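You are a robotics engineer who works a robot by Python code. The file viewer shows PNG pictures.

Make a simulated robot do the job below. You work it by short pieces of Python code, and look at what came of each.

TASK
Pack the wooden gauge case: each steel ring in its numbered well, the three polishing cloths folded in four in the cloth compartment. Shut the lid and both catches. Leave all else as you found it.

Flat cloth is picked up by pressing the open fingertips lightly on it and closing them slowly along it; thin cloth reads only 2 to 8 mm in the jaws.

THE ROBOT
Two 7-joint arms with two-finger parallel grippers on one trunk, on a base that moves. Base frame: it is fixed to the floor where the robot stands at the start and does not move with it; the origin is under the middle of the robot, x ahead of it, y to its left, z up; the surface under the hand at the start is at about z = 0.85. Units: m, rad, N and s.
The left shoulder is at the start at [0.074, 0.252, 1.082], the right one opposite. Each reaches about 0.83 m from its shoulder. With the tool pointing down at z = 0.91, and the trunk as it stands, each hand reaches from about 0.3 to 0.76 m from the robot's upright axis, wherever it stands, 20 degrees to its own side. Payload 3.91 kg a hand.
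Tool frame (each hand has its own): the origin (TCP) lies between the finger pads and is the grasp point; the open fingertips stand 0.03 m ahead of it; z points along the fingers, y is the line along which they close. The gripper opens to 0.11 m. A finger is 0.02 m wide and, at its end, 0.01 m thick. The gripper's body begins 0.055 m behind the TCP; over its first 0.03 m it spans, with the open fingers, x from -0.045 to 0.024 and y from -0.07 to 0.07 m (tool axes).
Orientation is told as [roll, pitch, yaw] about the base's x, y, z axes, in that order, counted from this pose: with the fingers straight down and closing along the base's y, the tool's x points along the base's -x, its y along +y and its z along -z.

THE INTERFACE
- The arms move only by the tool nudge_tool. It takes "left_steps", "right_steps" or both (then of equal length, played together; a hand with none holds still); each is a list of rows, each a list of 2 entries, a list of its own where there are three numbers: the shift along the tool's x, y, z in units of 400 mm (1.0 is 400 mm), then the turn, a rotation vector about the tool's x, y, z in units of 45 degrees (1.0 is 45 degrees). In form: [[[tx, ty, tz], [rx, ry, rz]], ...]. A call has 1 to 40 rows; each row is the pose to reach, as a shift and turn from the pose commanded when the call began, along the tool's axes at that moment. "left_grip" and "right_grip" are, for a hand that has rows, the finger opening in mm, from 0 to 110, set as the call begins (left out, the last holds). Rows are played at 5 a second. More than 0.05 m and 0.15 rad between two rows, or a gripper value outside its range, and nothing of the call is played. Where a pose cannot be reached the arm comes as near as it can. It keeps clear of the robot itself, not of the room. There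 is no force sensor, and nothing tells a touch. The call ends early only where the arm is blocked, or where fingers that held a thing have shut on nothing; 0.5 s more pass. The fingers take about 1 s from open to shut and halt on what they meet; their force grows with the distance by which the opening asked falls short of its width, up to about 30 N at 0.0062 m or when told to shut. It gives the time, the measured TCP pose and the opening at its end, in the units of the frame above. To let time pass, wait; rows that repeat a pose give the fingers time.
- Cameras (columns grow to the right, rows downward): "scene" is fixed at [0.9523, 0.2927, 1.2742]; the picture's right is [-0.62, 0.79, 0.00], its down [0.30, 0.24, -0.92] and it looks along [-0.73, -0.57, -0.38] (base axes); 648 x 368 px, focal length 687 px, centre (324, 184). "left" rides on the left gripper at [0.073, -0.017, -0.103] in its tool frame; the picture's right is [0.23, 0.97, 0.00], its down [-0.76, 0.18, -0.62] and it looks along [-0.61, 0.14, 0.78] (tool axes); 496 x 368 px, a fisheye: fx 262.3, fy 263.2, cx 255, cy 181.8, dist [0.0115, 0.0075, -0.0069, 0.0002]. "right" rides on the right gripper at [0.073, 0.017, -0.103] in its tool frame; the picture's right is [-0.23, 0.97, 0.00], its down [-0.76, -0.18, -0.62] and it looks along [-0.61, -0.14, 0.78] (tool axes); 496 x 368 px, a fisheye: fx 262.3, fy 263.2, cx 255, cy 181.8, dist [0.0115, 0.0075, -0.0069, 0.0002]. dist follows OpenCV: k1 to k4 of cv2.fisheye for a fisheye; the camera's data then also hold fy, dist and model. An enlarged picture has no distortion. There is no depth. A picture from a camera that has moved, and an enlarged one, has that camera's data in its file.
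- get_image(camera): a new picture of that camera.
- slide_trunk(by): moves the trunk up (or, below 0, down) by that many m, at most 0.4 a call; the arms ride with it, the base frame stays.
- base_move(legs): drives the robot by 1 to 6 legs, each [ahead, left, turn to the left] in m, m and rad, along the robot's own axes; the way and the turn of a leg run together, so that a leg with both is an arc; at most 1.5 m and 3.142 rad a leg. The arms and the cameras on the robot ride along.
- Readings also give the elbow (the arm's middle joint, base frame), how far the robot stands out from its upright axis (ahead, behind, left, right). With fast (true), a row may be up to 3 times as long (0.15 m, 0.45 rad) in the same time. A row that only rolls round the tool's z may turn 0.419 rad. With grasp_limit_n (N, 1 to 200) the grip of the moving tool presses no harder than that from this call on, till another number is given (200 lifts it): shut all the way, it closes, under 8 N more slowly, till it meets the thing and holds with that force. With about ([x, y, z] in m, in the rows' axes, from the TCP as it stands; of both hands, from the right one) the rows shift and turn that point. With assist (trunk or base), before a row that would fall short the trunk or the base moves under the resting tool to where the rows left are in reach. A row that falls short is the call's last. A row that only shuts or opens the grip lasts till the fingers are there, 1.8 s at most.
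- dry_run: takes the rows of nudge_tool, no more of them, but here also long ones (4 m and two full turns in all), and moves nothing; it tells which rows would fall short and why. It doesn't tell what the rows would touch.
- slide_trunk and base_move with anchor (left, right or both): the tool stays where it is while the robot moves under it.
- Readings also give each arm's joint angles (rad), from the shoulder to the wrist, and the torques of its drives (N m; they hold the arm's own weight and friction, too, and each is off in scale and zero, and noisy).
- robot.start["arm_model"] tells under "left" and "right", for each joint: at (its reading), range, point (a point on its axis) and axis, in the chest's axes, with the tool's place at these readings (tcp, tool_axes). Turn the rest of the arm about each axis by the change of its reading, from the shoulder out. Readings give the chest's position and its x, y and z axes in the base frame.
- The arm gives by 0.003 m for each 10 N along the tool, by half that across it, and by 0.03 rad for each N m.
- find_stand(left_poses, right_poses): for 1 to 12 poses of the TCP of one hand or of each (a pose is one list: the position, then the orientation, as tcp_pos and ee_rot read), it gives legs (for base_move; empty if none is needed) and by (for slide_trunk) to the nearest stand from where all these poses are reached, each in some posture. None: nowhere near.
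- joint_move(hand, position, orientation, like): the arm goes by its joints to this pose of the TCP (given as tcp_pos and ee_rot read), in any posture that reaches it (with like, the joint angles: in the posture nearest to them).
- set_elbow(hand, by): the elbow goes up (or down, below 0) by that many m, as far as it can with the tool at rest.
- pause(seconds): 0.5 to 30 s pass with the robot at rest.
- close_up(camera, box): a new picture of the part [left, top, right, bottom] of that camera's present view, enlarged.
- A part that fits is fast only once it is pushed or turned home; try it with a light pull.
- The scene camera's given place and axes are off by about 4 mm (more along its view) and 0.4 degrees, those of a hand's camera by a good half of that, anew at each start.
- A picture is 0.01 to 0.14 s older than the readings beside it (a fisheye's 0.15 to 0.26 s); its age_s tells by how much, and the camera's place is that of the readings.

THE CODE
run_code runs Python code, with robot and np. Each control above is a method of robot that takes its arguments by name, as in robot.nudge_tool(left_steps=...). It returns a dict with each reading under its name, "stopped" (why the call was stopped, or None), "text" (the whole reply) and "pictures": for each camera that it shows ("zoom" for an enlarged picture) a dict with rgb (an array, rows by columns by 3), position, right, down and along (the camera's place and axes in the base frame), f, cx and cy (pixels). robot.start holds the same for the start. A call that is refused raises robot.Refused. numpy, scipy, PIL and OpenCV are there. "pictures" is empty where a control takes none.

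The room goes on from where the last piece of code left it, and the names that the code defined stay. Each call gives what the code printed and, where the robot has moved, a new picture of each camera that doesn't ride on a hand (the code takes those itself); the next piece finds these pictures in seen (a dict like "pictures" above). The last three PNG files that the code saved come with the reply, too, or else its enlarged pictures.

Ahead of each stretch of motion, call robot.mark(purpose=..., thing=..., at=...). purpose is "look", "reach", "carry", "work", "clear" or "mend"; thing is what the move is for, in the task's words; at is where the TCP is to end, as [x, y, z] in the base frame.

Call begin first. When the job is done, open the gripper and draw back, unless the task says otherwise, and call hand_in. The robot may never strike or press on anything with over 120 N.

Request:
begin()

```text
The code runs in /workdir/runs/start0.
time_s: 0.0
left_tcp_pos: [0.4279, 0.0697, 1.1076]
left_ee_rot: [0.0, 0.002, 0.003]
left_gripper_width: 0.11
left_joint angles: [2.524, 0.415, -1.407, 1.766, 2.019, -1.806, 1.44]
left_joint torques: [15.84, -0.36, 7.42, -3.13, -0.1, 0.0, -0.07]
left_elbow: [0.3619, 0.359, 1.214]
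right_tcp_pos: [0.4555, -0.3657, 1.0711]
right_ee_rot: [0.0, 0.002, -0.002]
right_gripper_width: 0.11
right_joint angles: [0.117, 2.206, 0.607, 1.836, 2.147, -1.51, 0.569]
right_joint torques: [16.3, 5.93, 6.5, -5.41, 0.05, 0.09, 0.2]
right_elbow: [0.1831, -0.5099, 1.2638]
trunk travel left (down, up): [-0.346, 0.168]
robot x, y, heading: [0.0038, -0.0003, 0.001]
stands out: [0.51, 0.31, 0.42, 0.59]
chest position: [0.0565, -0.0, 1.0926]
chest axes: [[0.8572, 0.0, -0.5149], [0.0, 1.0, 0.0], [0.5149, 0.0, 0.8572]]
at 0 s; pictures: scene
```

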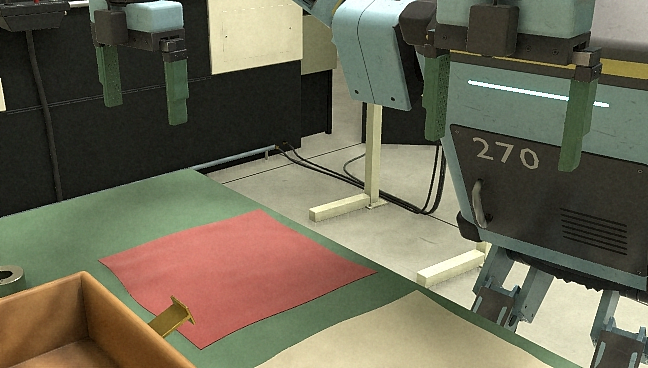

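```python
from PIL import Image
import json
print(robot.start.keys())
print(robot.start['arm_model'])
def save(p,name,scale=1):
    im=Image.fromarray(p['rgb'])
    if scale!=1: im=im.resize((int(im.width*scale),int(im.height*scale)),Image.LANCZOS)
    im.save(name)
L=robot.get_image(camera='left'); R=robot.get_image(camera='right')
print(L['text'])
pl=L['pictures']['left']; pr=R['pictures']['right']
print({k:v for k,v in pl.items() if k!='rgb'})
print({k:v for k,v in pr.items() if k!='rgb'})
save(pl,'l.png',2); save(pr,'r.png',2)
```

```text
dict_keys(['stopped', 'text', 'time_s', 'left_tcp_pos', 'left_ee_rot', 'left_gripper_width', 'left_joint angles', 'left_joint torques', 'left_elbow', 'right_tcp_pos', 'right_ee_rot', 'right_gripper_width', 'right_joint angles', 'right_joint torques', 'right_elbow', 'trunk travel left (down, up)', 'robot x, y, heading', 'stands out', 'chest position', 'chest axes', 'pictures', 'arm_model'])
{'left': {'at': [2.52427, 0.41486, -1.40604, 1.76662, 2.01882, -1.80589, 1.44042], 'range': [[-1.15192, 2.96706], [-0.40143, 2.56563], [-2.56563, 2.56563], [0.03491, 2.51327], [-2.86234, 2.86234], [-2.00713, 2.00713], [-3.00197, 3.00197]], 'point': [[0.02, 0.182, 0.0], [0.02, 0.252, 0.0], [0.0729, 0.2922, 0.0745], [0.1992, 0.3591, 0.2609], [0.2145, 0.2709, 0.3115], [0.2127, 0.0696, 0.3671], [0.241, 0.0696, 0.3199]], 'axis': [[0.0, -1.0, 0.0], [-0.8155, 0.0, 0.5788], [-0.5297, -0.4031, -0.7463], [0.8427, -0.1502, -0.517], [0.0085, 0.9639, -0.2661], [-0.8502, -0.1331, -0.5093], [-0.5139, -0.0002, 0.8579]], 'slides': [False, False, False, False, False, False, False], 'tcp': [0.3103, 0.0696, 0.2041], 'tool_axes': [[-0.8579, -0.0032, -0.5139], [-0.0028, 1.0, -0.0014], [0.5139, 0.0002, -0.8579]]}, 'right': {'at': [0.11641, 2.20575, 0.60685, 1.83539, 2.14658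, -1.50919, 0.56915], 'range': [[-1.15192, 2.96706], [-0.40143, 2.56563], [-2.56563, 2.56563], [0.03491, 2.51327], [-2.86234, 2.86234], [-2.00713, 2.00713], [-3.00197, 3.00197]], 'point': [[0.02, -0.182, 0.0], [0.02, -0.252, 0.0], [0.0131, -0.3324, 0.0588], [0.02, -0.5098, 0.2126], [0.0981, -0.4776, 0.2712], [0.2556, -0.3655, 0.3502], [0.2838, -0.3655, 0.3029]], 'axis': [[0.0, -1.0, 0.0], [-0.9932, 0.0, -0.1161], [-0.0689, -0.8051, 0.5891], [-0.6432, 0.4872, 0.5906], [0.754, 0.5371, 0.3781], [0.4618, -0.8429, 0.2763], [0.5127, -0.0006, -0.8586]], 'slides': [False, False, False, False, False, False, False], 'tcp': [0.353, -0.3656, 0.187], 'tool_axes': [[-0.8586, 0.0009, -0.5127], [0.0011, 1.0, -0.0001], [0.5127, -0.0006, -0.8586]]}}
taken
{'position': array([0.3553, 0.0529, 1.2097]), 'right': array([-2.304e-01,  9.731e-01,  9.000e-04]), 'down': array([0.7618, 0.1798, 0.6224]), 'along': array([ 0.6055,  0.1441, -0.7826]), 'f': 262.3, 'cx': 255.0, 'cy': 181.8, 'fy': 263.2, 'dist': array([ 0.0115,  0.0075, -0.0069,  0.0002]), 'model': 'fisheye', 'age_s': 0.203}
{'position': array([ 0.3819, -0.3491,  1.173 ]), 'right': array([ 2.282e-01,  9.736e-01, -7.000e-04]), 'down': array([ 0.7631, -0.1784,  0.6211]), 'along': array([ 0.6047, -0.1423, -0.7836]), 'f': 262.3, 'cx': 255.0, 'cy': 181.8, 'fy': 263.2, 'dist': array([ 0.0115,  0.0075, -0.0069,  0.0002]), 'model': 'fisheye', 'age_s': 0.231}
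at 0 s; pictures: l.png, r.png
```

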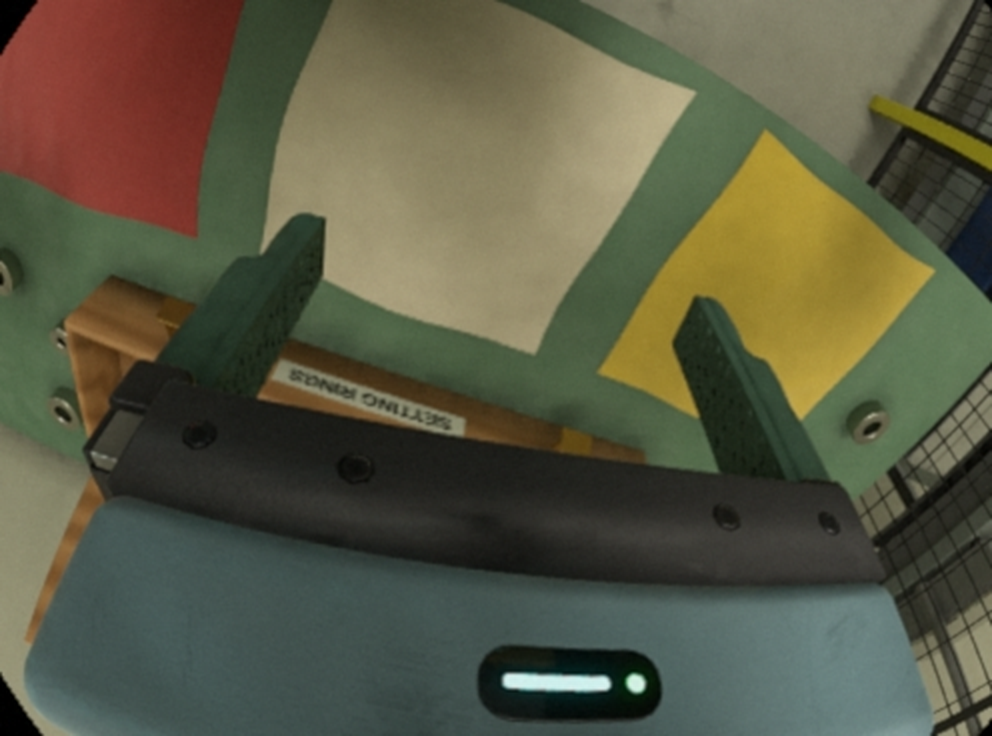

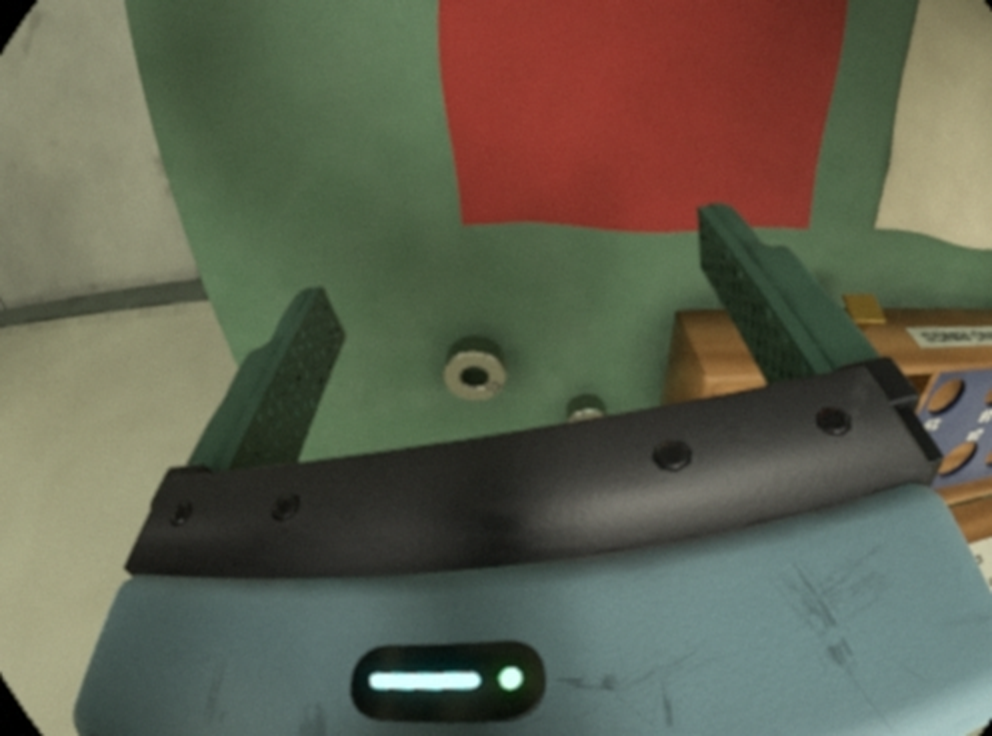

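```python
import cv2
from scipy.spatial.transform import Rotation as Rot
def project(p,P):
    P=np.asarray(P,float); d=P-np.asarray(p['position'])
    x=d@np.asarray(p['right']); y=d@np.asarray(p['down']); z=d@np.asarray(p['along'])
    if p.get('model')=='fisheye':
        r=np.hypot(x,y); th=np.arctan2(r,z); k=p['dist']
        td=th*(1+k[0]*th**2+k[1]*th**4+k[2]*th**6+k[3]*th**8)
        s=td/np.maximum(r,1e-9)
        u=p['cx']+p['f']*x*s; v=p['cy']+p['fy']*y*s
        u=np.where(th>1.45,-1e4,u)
    else:
        zz=np.maximum(z,1e-6)
        u=p['cx']+p['f']*x/zz; v=p['cy']+p.get('fy',p['f'])*y/zz
    return np.stack([u,v],-1)
def ray(p,u,v):
    x=(u-p['cx'])/p['f']; y=(v-p['cy'])/p.get('fy',p['f'])
    if p.get('model')=='fisheye':
        td=np.hypot(x,y); th=td; k=p['dist']
        for _ in range(20): th=td/(1+k[0]*th**2+k[1]*th**4+k[2]*th**6+k[3]*th**8)
        s=np.sin(th)/max(td,1e-9); d=np.array([x*s,y*s,np.cos(th)])
    else: d=np.array([x,y,1.]); d/=np.linalg.norm(d)
    w=d[0]*np.asarray(p['right'])+d[1]*np.asarray(p['down'])+d[2]*np.asarray(p['along'])
    return w/np.linalg.norm(w)
def hit(p,u,v,z=0.85):
    d=ray(p,u,v); o=np.asarray(p['position']); return o+d*(z-o[2])/d[2]
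def tri(obs):
    A=np.zeros((3,3)); b=np.zeros(3)
    for p,u,v in obs:
        d=ray(p,u,v); M=np.eye(3)-np.outer(d,d); A+=M; b+=M@np.asarray(p['position'])
    X=np.linalg.solve(A,b)
    return X,[np.round(project(p,X)-[u,v],1) for p,u,v in obs]
def ortho(p,z=0.85,xr=(0.2,0.9),yr=(-0.6,0.6),res=0.001,grid=0.05,name=None):
    xs=np.arange(xr[1],xr[0],-res); ys=np.arange(yr[1],yr[0],-res)
    X,Y=np.meshgrid(xs,ys,indexing='ij')
    uv=project(p,np.stack([X,Y,np.full_like(X,z)],-1)).astype(np.float32)
    im=cv2.remap(p['rgb'],uv[...,0],uv[...,1],cv2.INTER_CUBIC,borderValue=0)
    im=np.ascontiguousarray(im)
    if grid:
        ov=im.copy()
        for x in np.arange(np.ceil(xr[0]/grid)*grid,xr[1],grid):
            r=int(round((xr[1]-x)/res)); cv2.line(ov,(0,r),(im.shape[1],r),(255,255,255),1)
        for y in np.arange(np.ceil(yr[0]/grid)*grid,yr[1],grid):
            c=int(round((yr[1]-y)/res)); cv2.line(ov,(c,0),(c,im.shape[0]),(255,255,255),1)
        im=cv2.addWeighted(ov,0.25,im,0.75,0)
        for x in np.arange(np.ceil(xr[0]/grid)*grid,xr[1],grid):
            r=int(round((xr[1]-x)/res)); cv2.putText(im,'%.2f'%x,(2,r+4),0,0.38,(0,255,255),1)
        for y in np.arange(np.ceil(yr[0]/grid)*grid,yr[1],grid):
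            c=int(round((yr[1]-y)/res)); cv2.putText(im,'%.2f'%y,(c-16,12),0,0.38,(0,255,255),1)
    if name: Image.fromarray(im).save(name)
    return im
ps=robot.get_image(camera='scene')['pictures']['scene']
print({k:v for k,v in ps.items() if k!='rgb'})
pl0,pr0,ps0=pl,pr,ps
ortho(pl,name='ol.png',yr=(-0.6,0.7)); ortho(pr,name='or.png',yr=(-0.7,0.6)); ortho(ps,name='os.png',yr=(-0.7,0.6))
```

```text
{'position': array([0.9523, 0.2927, 1.2742]), 'right': array([-0.6178,  0.7863,  0.    ]), 'down': array([ 0.3   ,  0.2357, -0.9243]), 'along': array([-0.7268, -0.5711, -0.3816]), 'f': 686.7, 'cx': 324.0, 'cy': 184.0, 'age_s': 0.053}
at 0 s; pictures: ol.png, or.png, os.png
```

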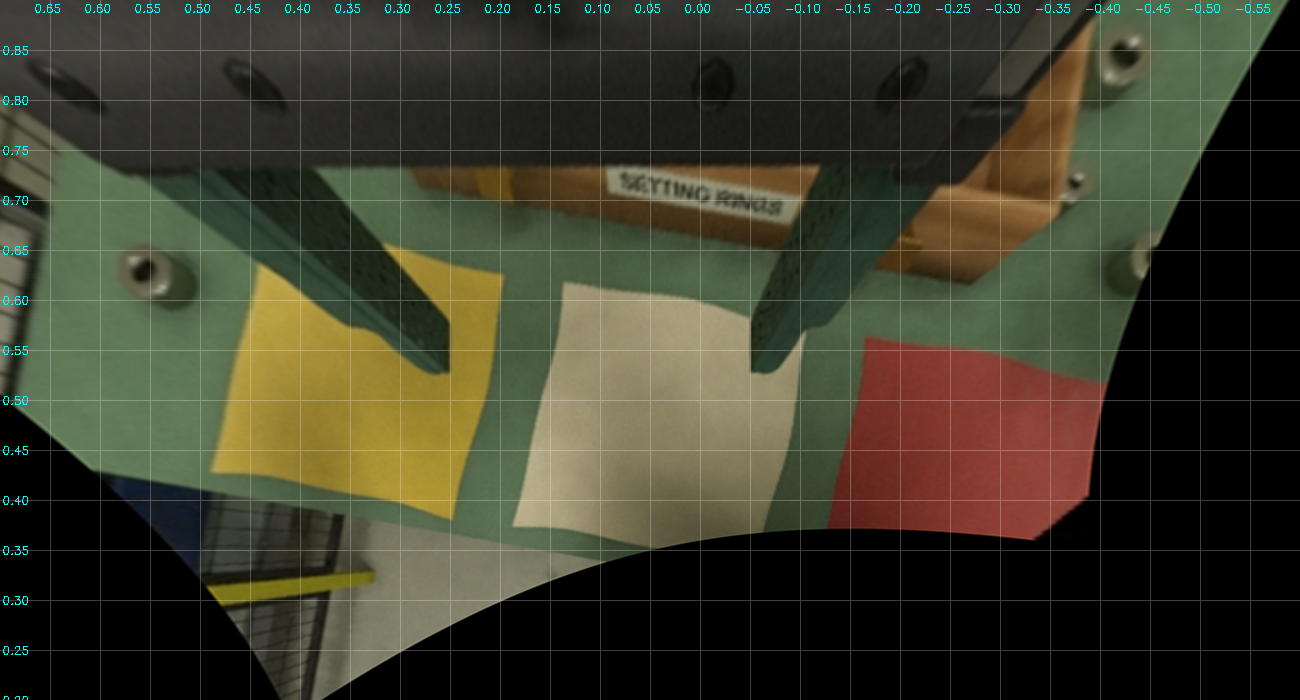

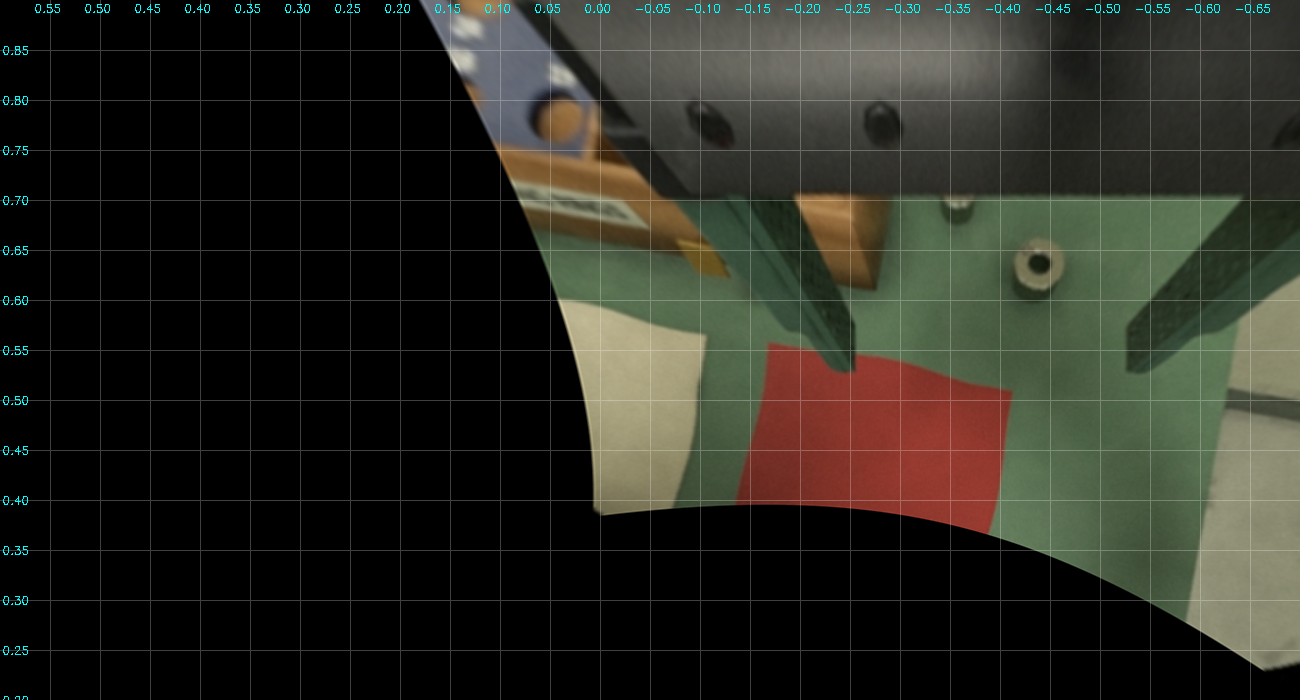

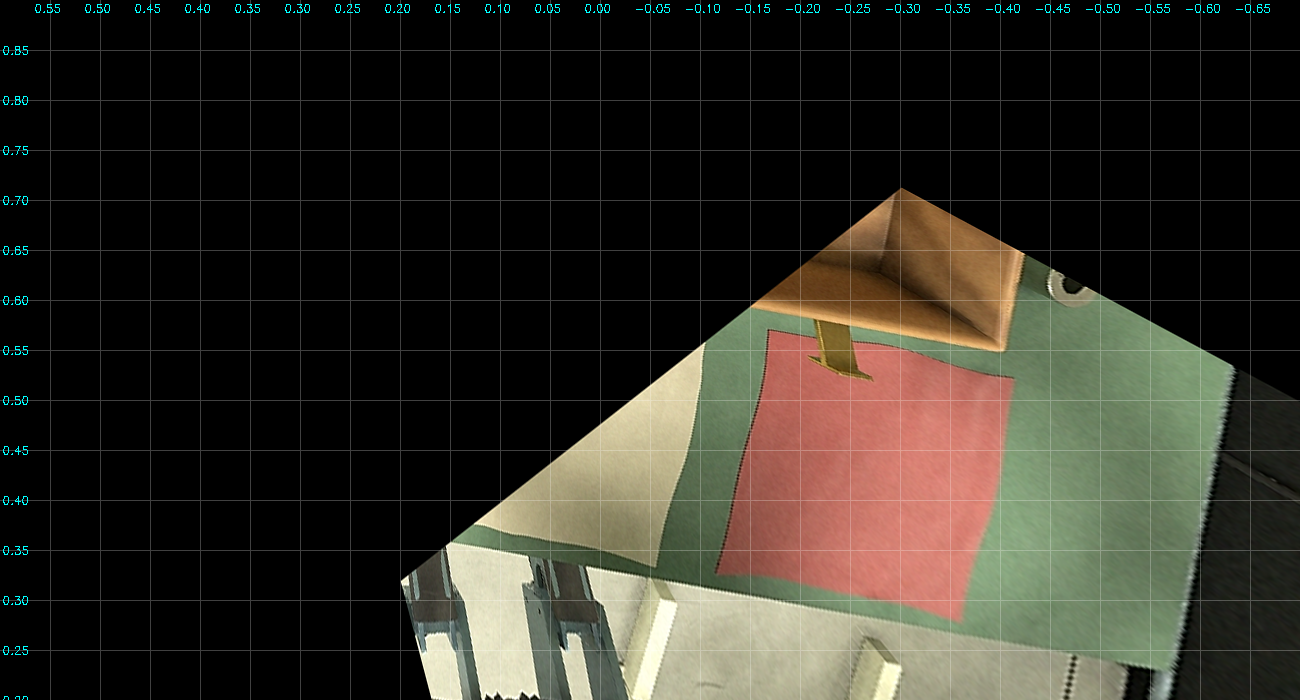

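```python
z1=robot.close_up(camera='scene',box=[0,240,228,368])['pictures']['zoom']
z2=robot.close_up(camera='right',box=[330,120,496,300])['pictures']['zoom']
z3=robot.close_up(camera='left',box=[0,110,160,330])['pictures']['zoom']
print({k:v for k,v in z2.items() if k!='rgb'}, z2['rgb'].shape, z1['rgb'].shape)
save(z1,'z1.png',1.5);save(z2,'z2.png',1.5);save(z3,'z3.png',1.5)
```

```text
{'position': array([ 0.3819, -0.3491,  1.173 ]), 'right': array([ 2.282e-01,  9.736e-01, -7.000e-04]), 'down': array([ 0.7631, -0.1784,  0.6211]), 'along': array([ 0.6047, -0.1423, -0.7836]), 'f': 436.6, 'cx': -128.8, 'cy': 168.8, 'age_s': 0.231} (496, 496, 3) (368, 648, 3)
at 0 s; pictures: z1.png, z2.png, z3.png
```

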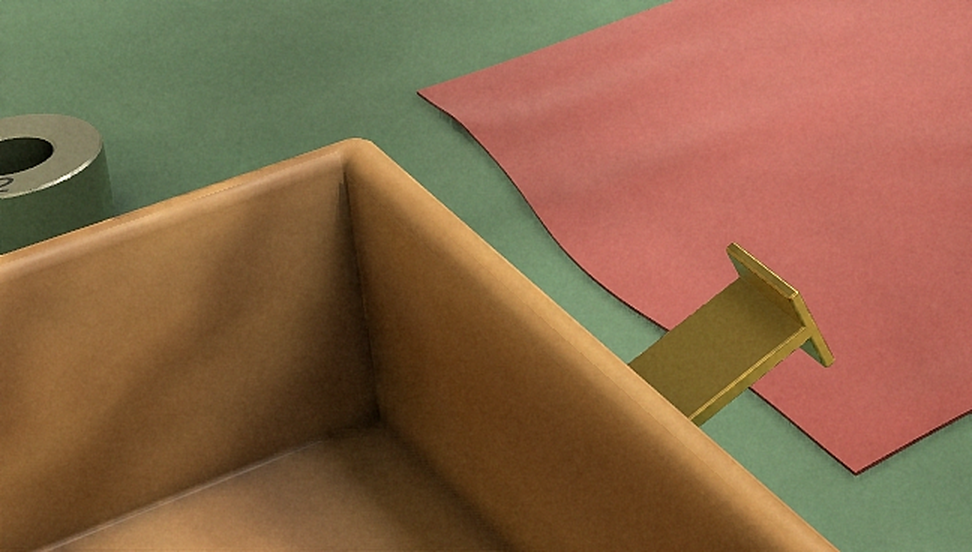

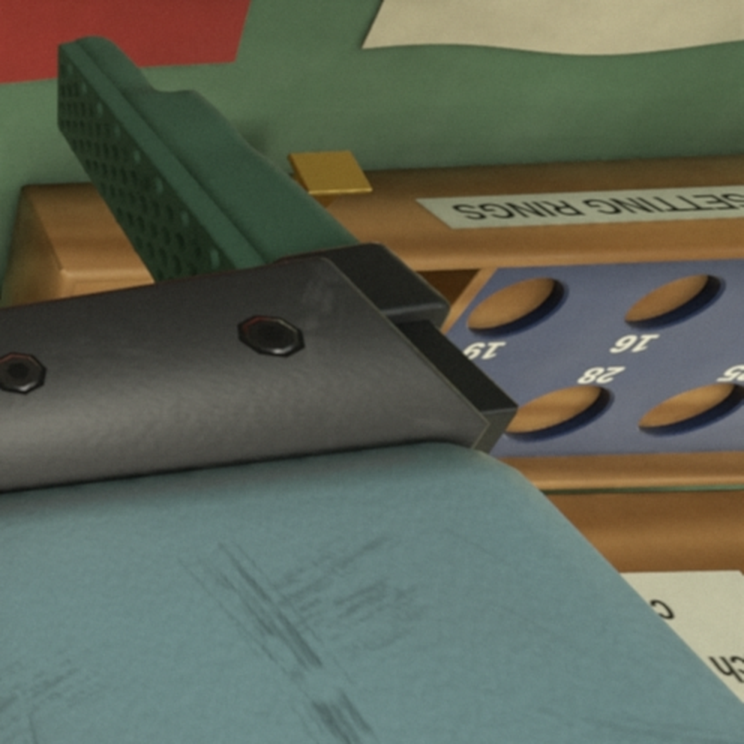

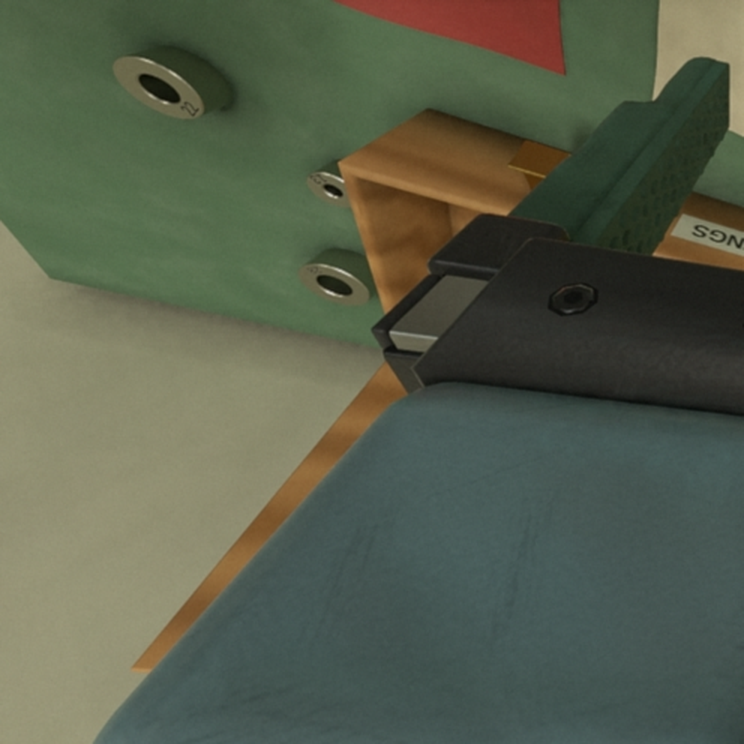

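```python
from scipy.spatial.transform import Slerp
R0=np.diag([-1.,1,-1])
def RR(roll=0,pitch=0,yaw=0,deg=True):
    return Rot.from_euler('xyz',[roll,pitch,yaw],degrees=deg).as_matrix()@R0
def rpy(R): return Rot.from_matrix(R@R0.T).as_euler('xyz')
last=robot.start
cmd={}
def meas(h,r=None):
    r=r or last
    return np.array(r[h+'_tcp_pos'],float),RR(*r[h+'_ee_rot'],deg=False)
def sync(hs=('left','right')):
    for h in hs: cmd[h]=meas(h)
sync()
cmd['left']=(cmd['left'][0],RR()); cmd['right']=(cmd['right'][0],RR())
def dense(start,wps,blend=0.03,n=60):
    # polyline with rounded corners -> dense poses
    P=[np.array(start[0],float)]+[np.array(w[0],float) for w in wps]
    Q=[start[1]]+[w[1] for w in wps]
    sl=Slerp(np.arange(len(P)),Rot.from_matrix(np.array(Q)))
    P=np.array(P); Ls=np.linalg.norm(np.diff(P,axis=0),axis=1)
    ts=np.linspace(0,len(P)-1,n*(len(P)-1)+1)
    pts=np.stack([np.interp(ts,np.arange(len(P)),P[:,k]) for k in range(3)],1)
    for i in range(1,len(P)-1):
        b=wps[i-1][2] if len(wps[i-1])>2 else blend
        if b<=0 or Ls[i-1]<1e-6 or Ls[i]<1e-6: continue
        a0=min(b/Ls[i-1],0.5); a1=min(b/Ls[i],0.5)
        A=P[i]+(P[i-1]-P[i])*a0; B=P[i]+(P[i+1]-P[i])*a1
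        m=(ts>=i-a0)&(ts<=i+a1); u=np.where(ts[m]<i,0.5*(ts[m]-(i-a0))/a0,0.5+0.5*(ts[m]-i)/a1)[:,None]
        pts[m]=(1-u)**2*A+2*u*(1-u)*P[i]+u**2*B
    return pts,sl(ts)
def cost(pts,rs,v,w):
    dp=np.linalg.norm(np.diff(pts,axis=0),axis=1); dr=(rs[1:]*rs[:-1].inv()).magnitude()
    return np.concatenate([[0],np.cumsum(np.maximum(np.maximum(dp/v,dr/w),1e-7))])
def ease(N,ni=2,no=3):
    s=np.ones(N)
    for i in range(min(ni,N)): s[i]=min(s[i],(i+1)/(ni+1))
    for i in range(min(no,N)): s[N-1-i]=min(s[N-1-i],(i+1)/(no+1))
    return np.cumsum(s)/s.sum(), s.sum()
def plan(paths,v=0.04,w=0.13,ni=1,no=2,blend=0.03,nmin=1):
    D={h:dense(cmd[h],paths[h],blend) for h in paths}
    C={h:cost(*D[h],v,w) for h in paths}
    need=max(c[-1] for c in C.values()); N=nmin
    while ease(N,ni,no)[1]<need: N+=1
    fr=ease(N,ni,no)[0]; out={}
    for h in paths:
        pts,rs=D[h]; c=C[h]; s=np.clip(fr*c[-1],0,c[-1])
        pp=np.stack([np.interp(s,c,pts[:,k]) for k in range(3)],1)
        out[h]=list(zip(pp,Slerp(c,rs)(s).as_matrix()))
    return out
def torows(h,poses):
    p0,Q0=cmd[h]
    return [[(Q0.T@(p-p0)/0.4).tolist(),(Rot.from_matrix(Q0.T@Q).as_rotvec()/(np.pi/4)).tolist()] for p,Q in poses]
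def show(r=None):
    r=r or last
    for h in ('left','right'):
        print(h,np.round(r[h+'_tcp_pos'],4),np.round(np.degrees(r[h+'_ee_rot']),1),'w',r[h+'_gripper_width'],'err',np.round((np.array(r[h+'_tcp_pos'])-cmd[h][0])*1000,1),'q',np.round(r[h+'_joint angles'],2))
    print('t',r['time_s'],'stopped',r['stopped'],'trunk',r['trunk travel left (down, up)'],'base',r['robot x, y, heading'])
def play(poses,grip={},quiet=False,**kw):
    global last
    N=len(next(iter(poses.values())))
    for i in range(0,N,40):
        a={}
        for h in poses:
            a[h+'_steps']=torows(h,poses[h][i:i+40])
            if i==0 and h in grip: a[h+'_grip']=grip[h]
        last=robot.nudge_tool(**a,**kw)
        for h in poses: cmd[h]=poses[h][i:i+40][-1]
        if last['stopped']:
            print('STOPPED',last['text']); break
    if not quiet: show()
    return last
def go(left=None,right=None,grip={},v=0.04,w=0.13,ni=1,no=2,blend=0.03,nmin=1,hold=0,quiet=False,**kw):
    paths={h:p for h,p in (('left',left),('right',right)) if p is not None}
    po=plan(paths,v,w,ni,no,blend,nmin)
    for h in po: po[h]+= [po[h][-1]]*hold
    return play(po,grip,quiet,**kw)
def dry(left=None,right=None):
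    a={}
    for h,p in (('left',left),('right',right)):
        if p is not None: a[h+'_steps']=torows(h,[(np.array(x[0],float),x[1]) for x in p])
    r=robot.dry_run(**a); return r['text']
def img(c): return robot.get_image(camera=c)['pictures'][c]
def zoom(c,box): return robot.close_up(camera=c,box=[int(b) for b in box])['pictures']['zoom']
Lw=[([0.58,0.20,1.15],RR(0,-25,10))]; Rw=[([0.60,-0.36,1.10],RR(0,-20,10))]
print(dry(Lw,Rw))
```

```text
every row is in reach
at 0 s; pictures: scene
```

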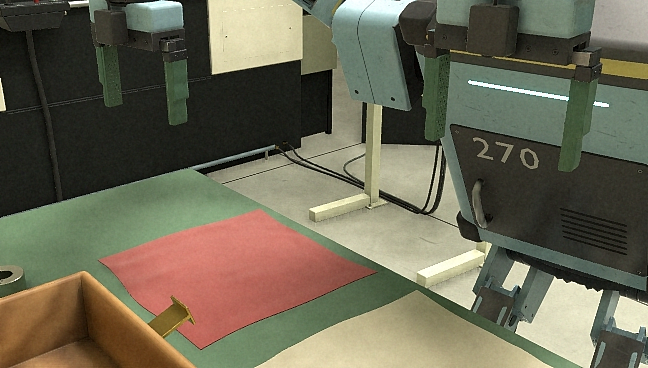

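```python
Lw=[([0.60,0.18,1.15],RR(0,-25,-10))]; Rw=[([0.60,-0.36,1.10],RR(0,-20,-10))]
robot.mark(purpose='look',thing='gauge case wells and steel rings',at=[0.60,0.18,1.15])
go(Lw,Rw)
pl1=img('left'); pr1=img('right')
save(pl1,'l.png',2); save(pr1,'r.png',2)
```

```text
left [0.5997 0.1809 1.1495] [  0.1 -25.   -9.7] w 0.11 err [-0.3  0.9 -0.5] q [ 2.51  0.6  -1.43  1.5   1.58 -1.64  0.75]
right [ 0.6004 -0.3597  1.1001] [ -0.3 -19.7 -10. ] w 0.11 err [0.4 0.3 0.1] q [-0.12  2.4   0.74  1.48  1.99 -1.25  0.67]
t 1.9 stopped None trunk [-0.346, 0.168] base [0.0038, -0.0003, 0.001]
at 2 s; pictures: scene, l.png, r.png
```

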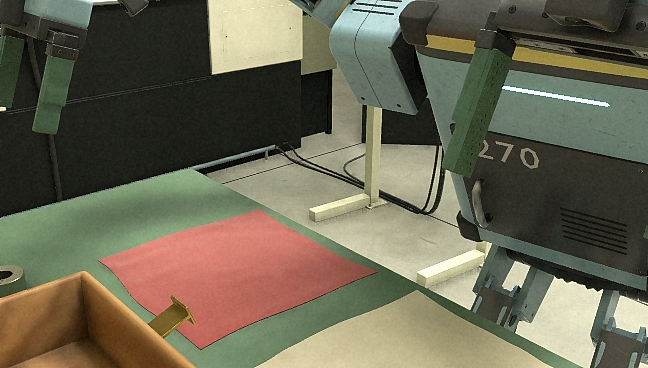

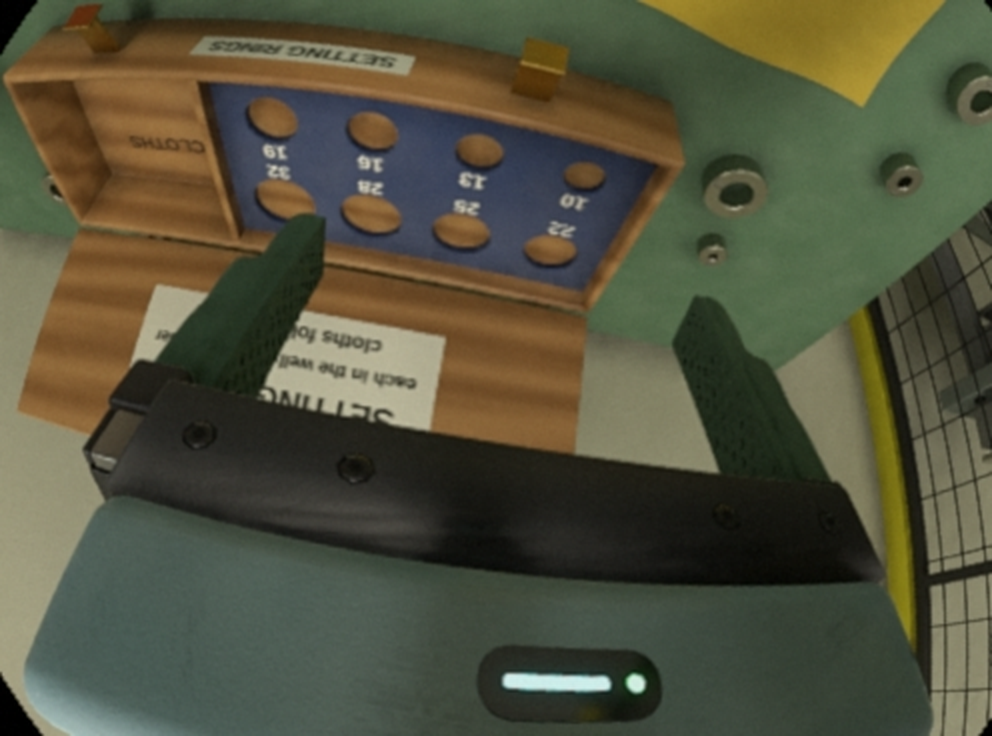

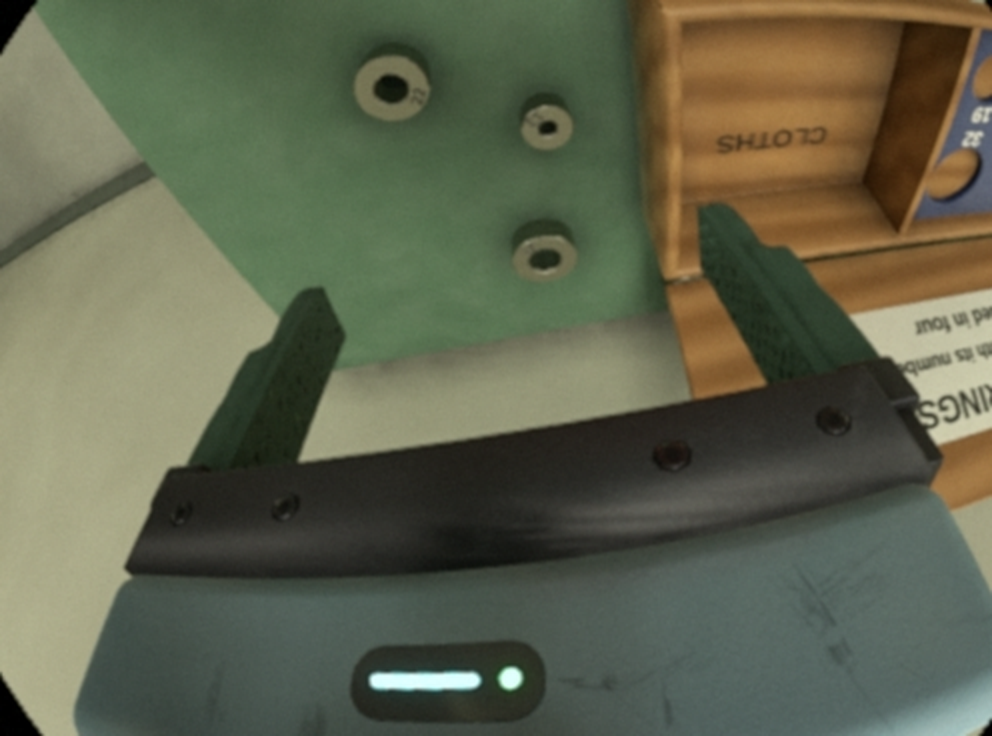

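```python
def montage(ims,name,cols=None,size=None,rot=False):
    ims=[Image.fromarray(i['rgb'] if isinstance(i,dict) else i) for i in ims]
    if rot: ims=[i.rotate(180) for i in ims]
    if size: ims=[i.resize((size,int(size*i.height/i.width)),Image.LANCZOS) for i in ims]
    cols=cols or len(ims); w=max(i.width for i in ims); h=max(i.height for i in ims)
    M=Image.new('RGB',(w*cols,h*((len(ims)+cols-1)//cols)))
    for k,i in enumerate(ims): M.paste(i,((k%cols)*w,(k//cols)*h))
    M.save(name)
def zc(c,u,v,r=30): 
    W,H=(648,368) if c=='scene' else (496,368)
    u=min(max(u,r),W-r); v=min(max(v,r),H-r)
    return zoom(c,[u-r,v-r,u+r,v+r])
ZL=[zc('left',367,94),zc('left',355,125),zc('left',451,87),zc('left',480,48)]
ZR=[zc('right',196,42),zc('right',273,62),zc('right',272,127)]
montage(ZL+ZR,'z1.png',cols=4,size=400)
zl1=zoom('left',[90,10,350,170]); save(zl1,'z2.png',2)
zl2=zoom('left',[300,0,496,200]); save(zl2,'z3.png',2)
```

```text
at 2 s; pictures: z1.png, z2.png, z3.png
```

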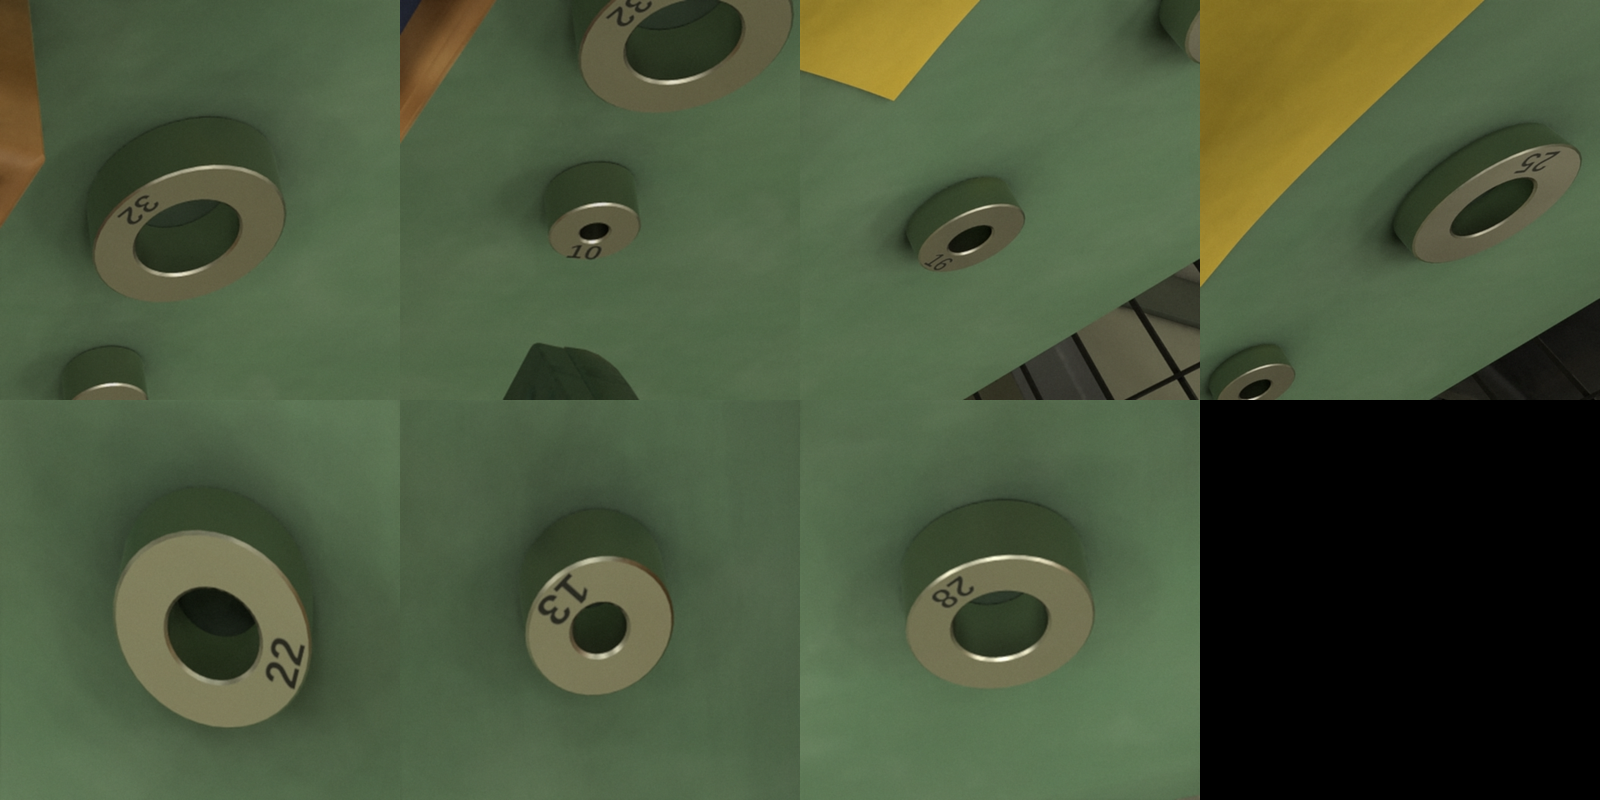

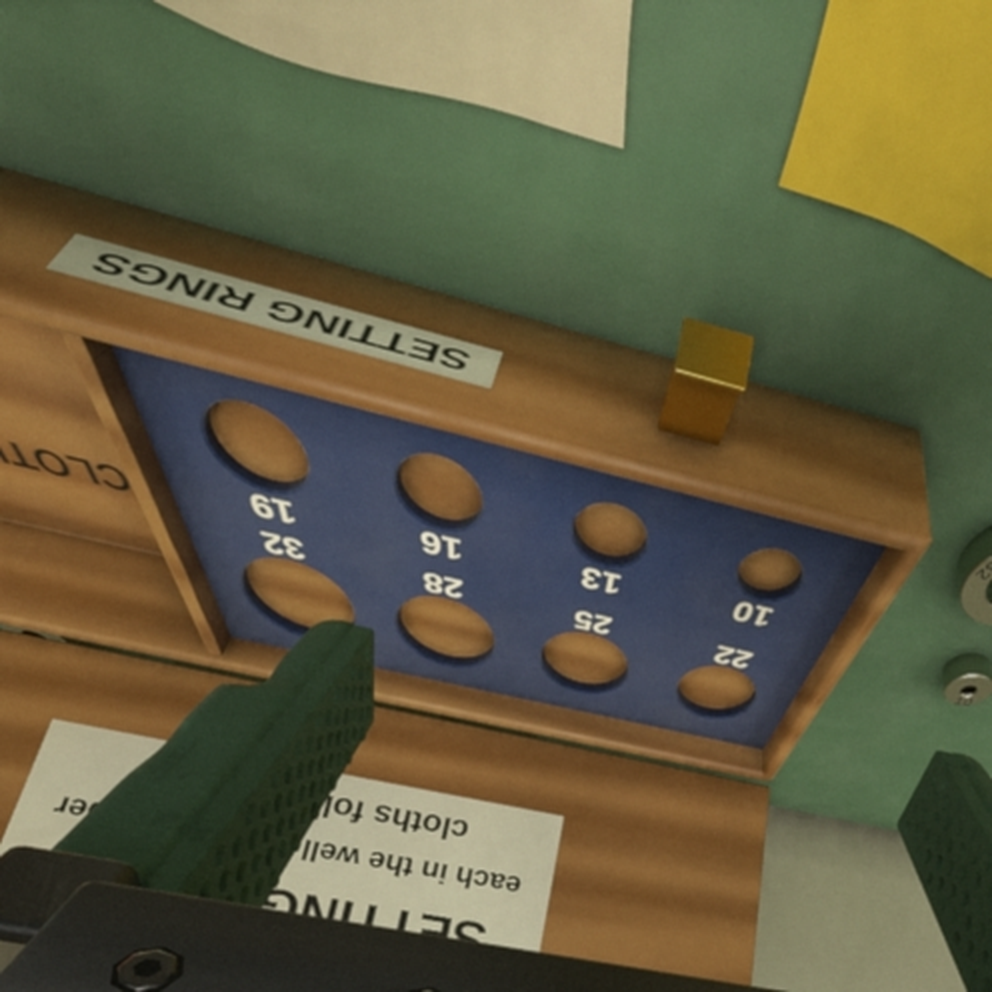

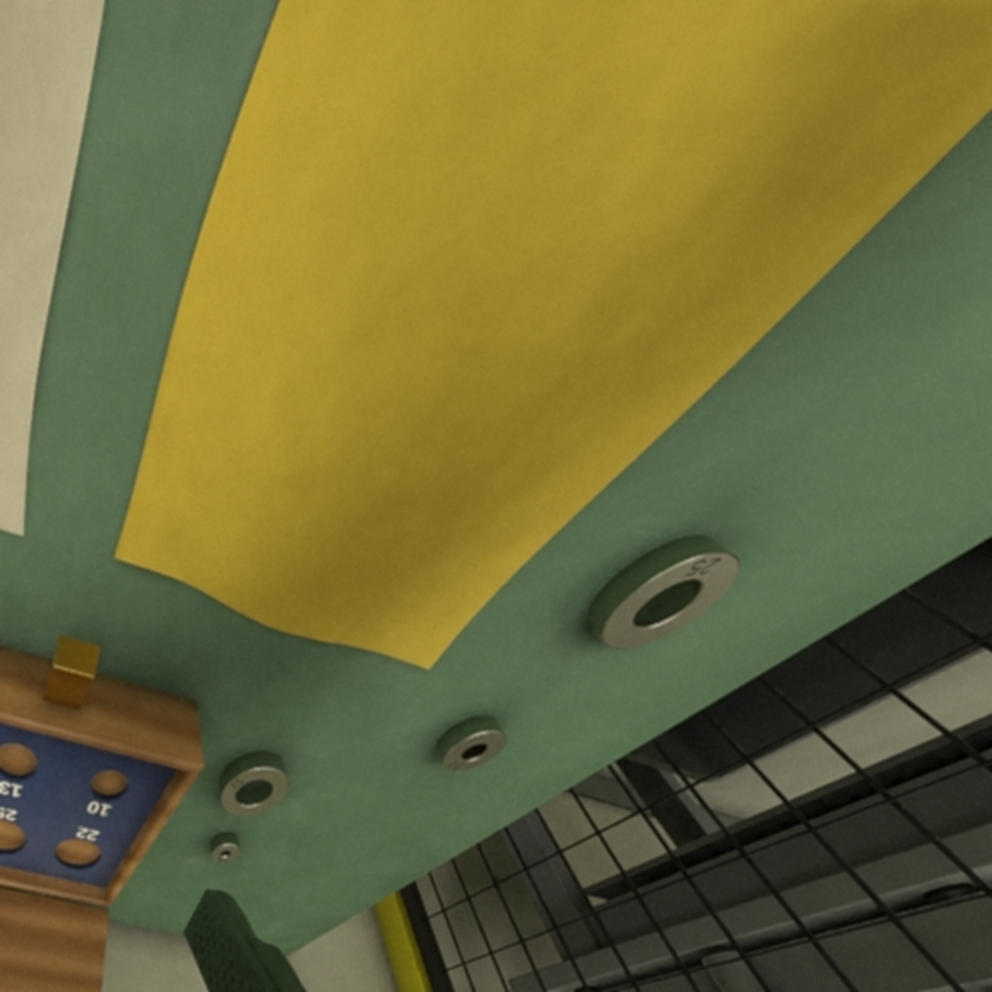

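```python
P=hit(zl1,22,318,0.86); print(P, project(pl1,P), project(pr1,P))
u,v=project(pl1,P)
a=zc('left',u,v,30); u,v=project(pr1,P); b=zc('right',u,v,40)
montage([a,b],'z1.png',size=700)
zr1=zoom('right',[310,0,496,190]); save(zr1,'z2.png',2)
ortho(pl1,name='ol.png',xr=(0.5,1.2),yr=(-0.5,0.8))
```

```text
[ 0.93034401 -0.28565745  0.86      ] [ 78.22718648 118.83034131] [344.63660875 145.3936328 ]
at 2 s; pictures: z1.png, z2.png, ol.png
```

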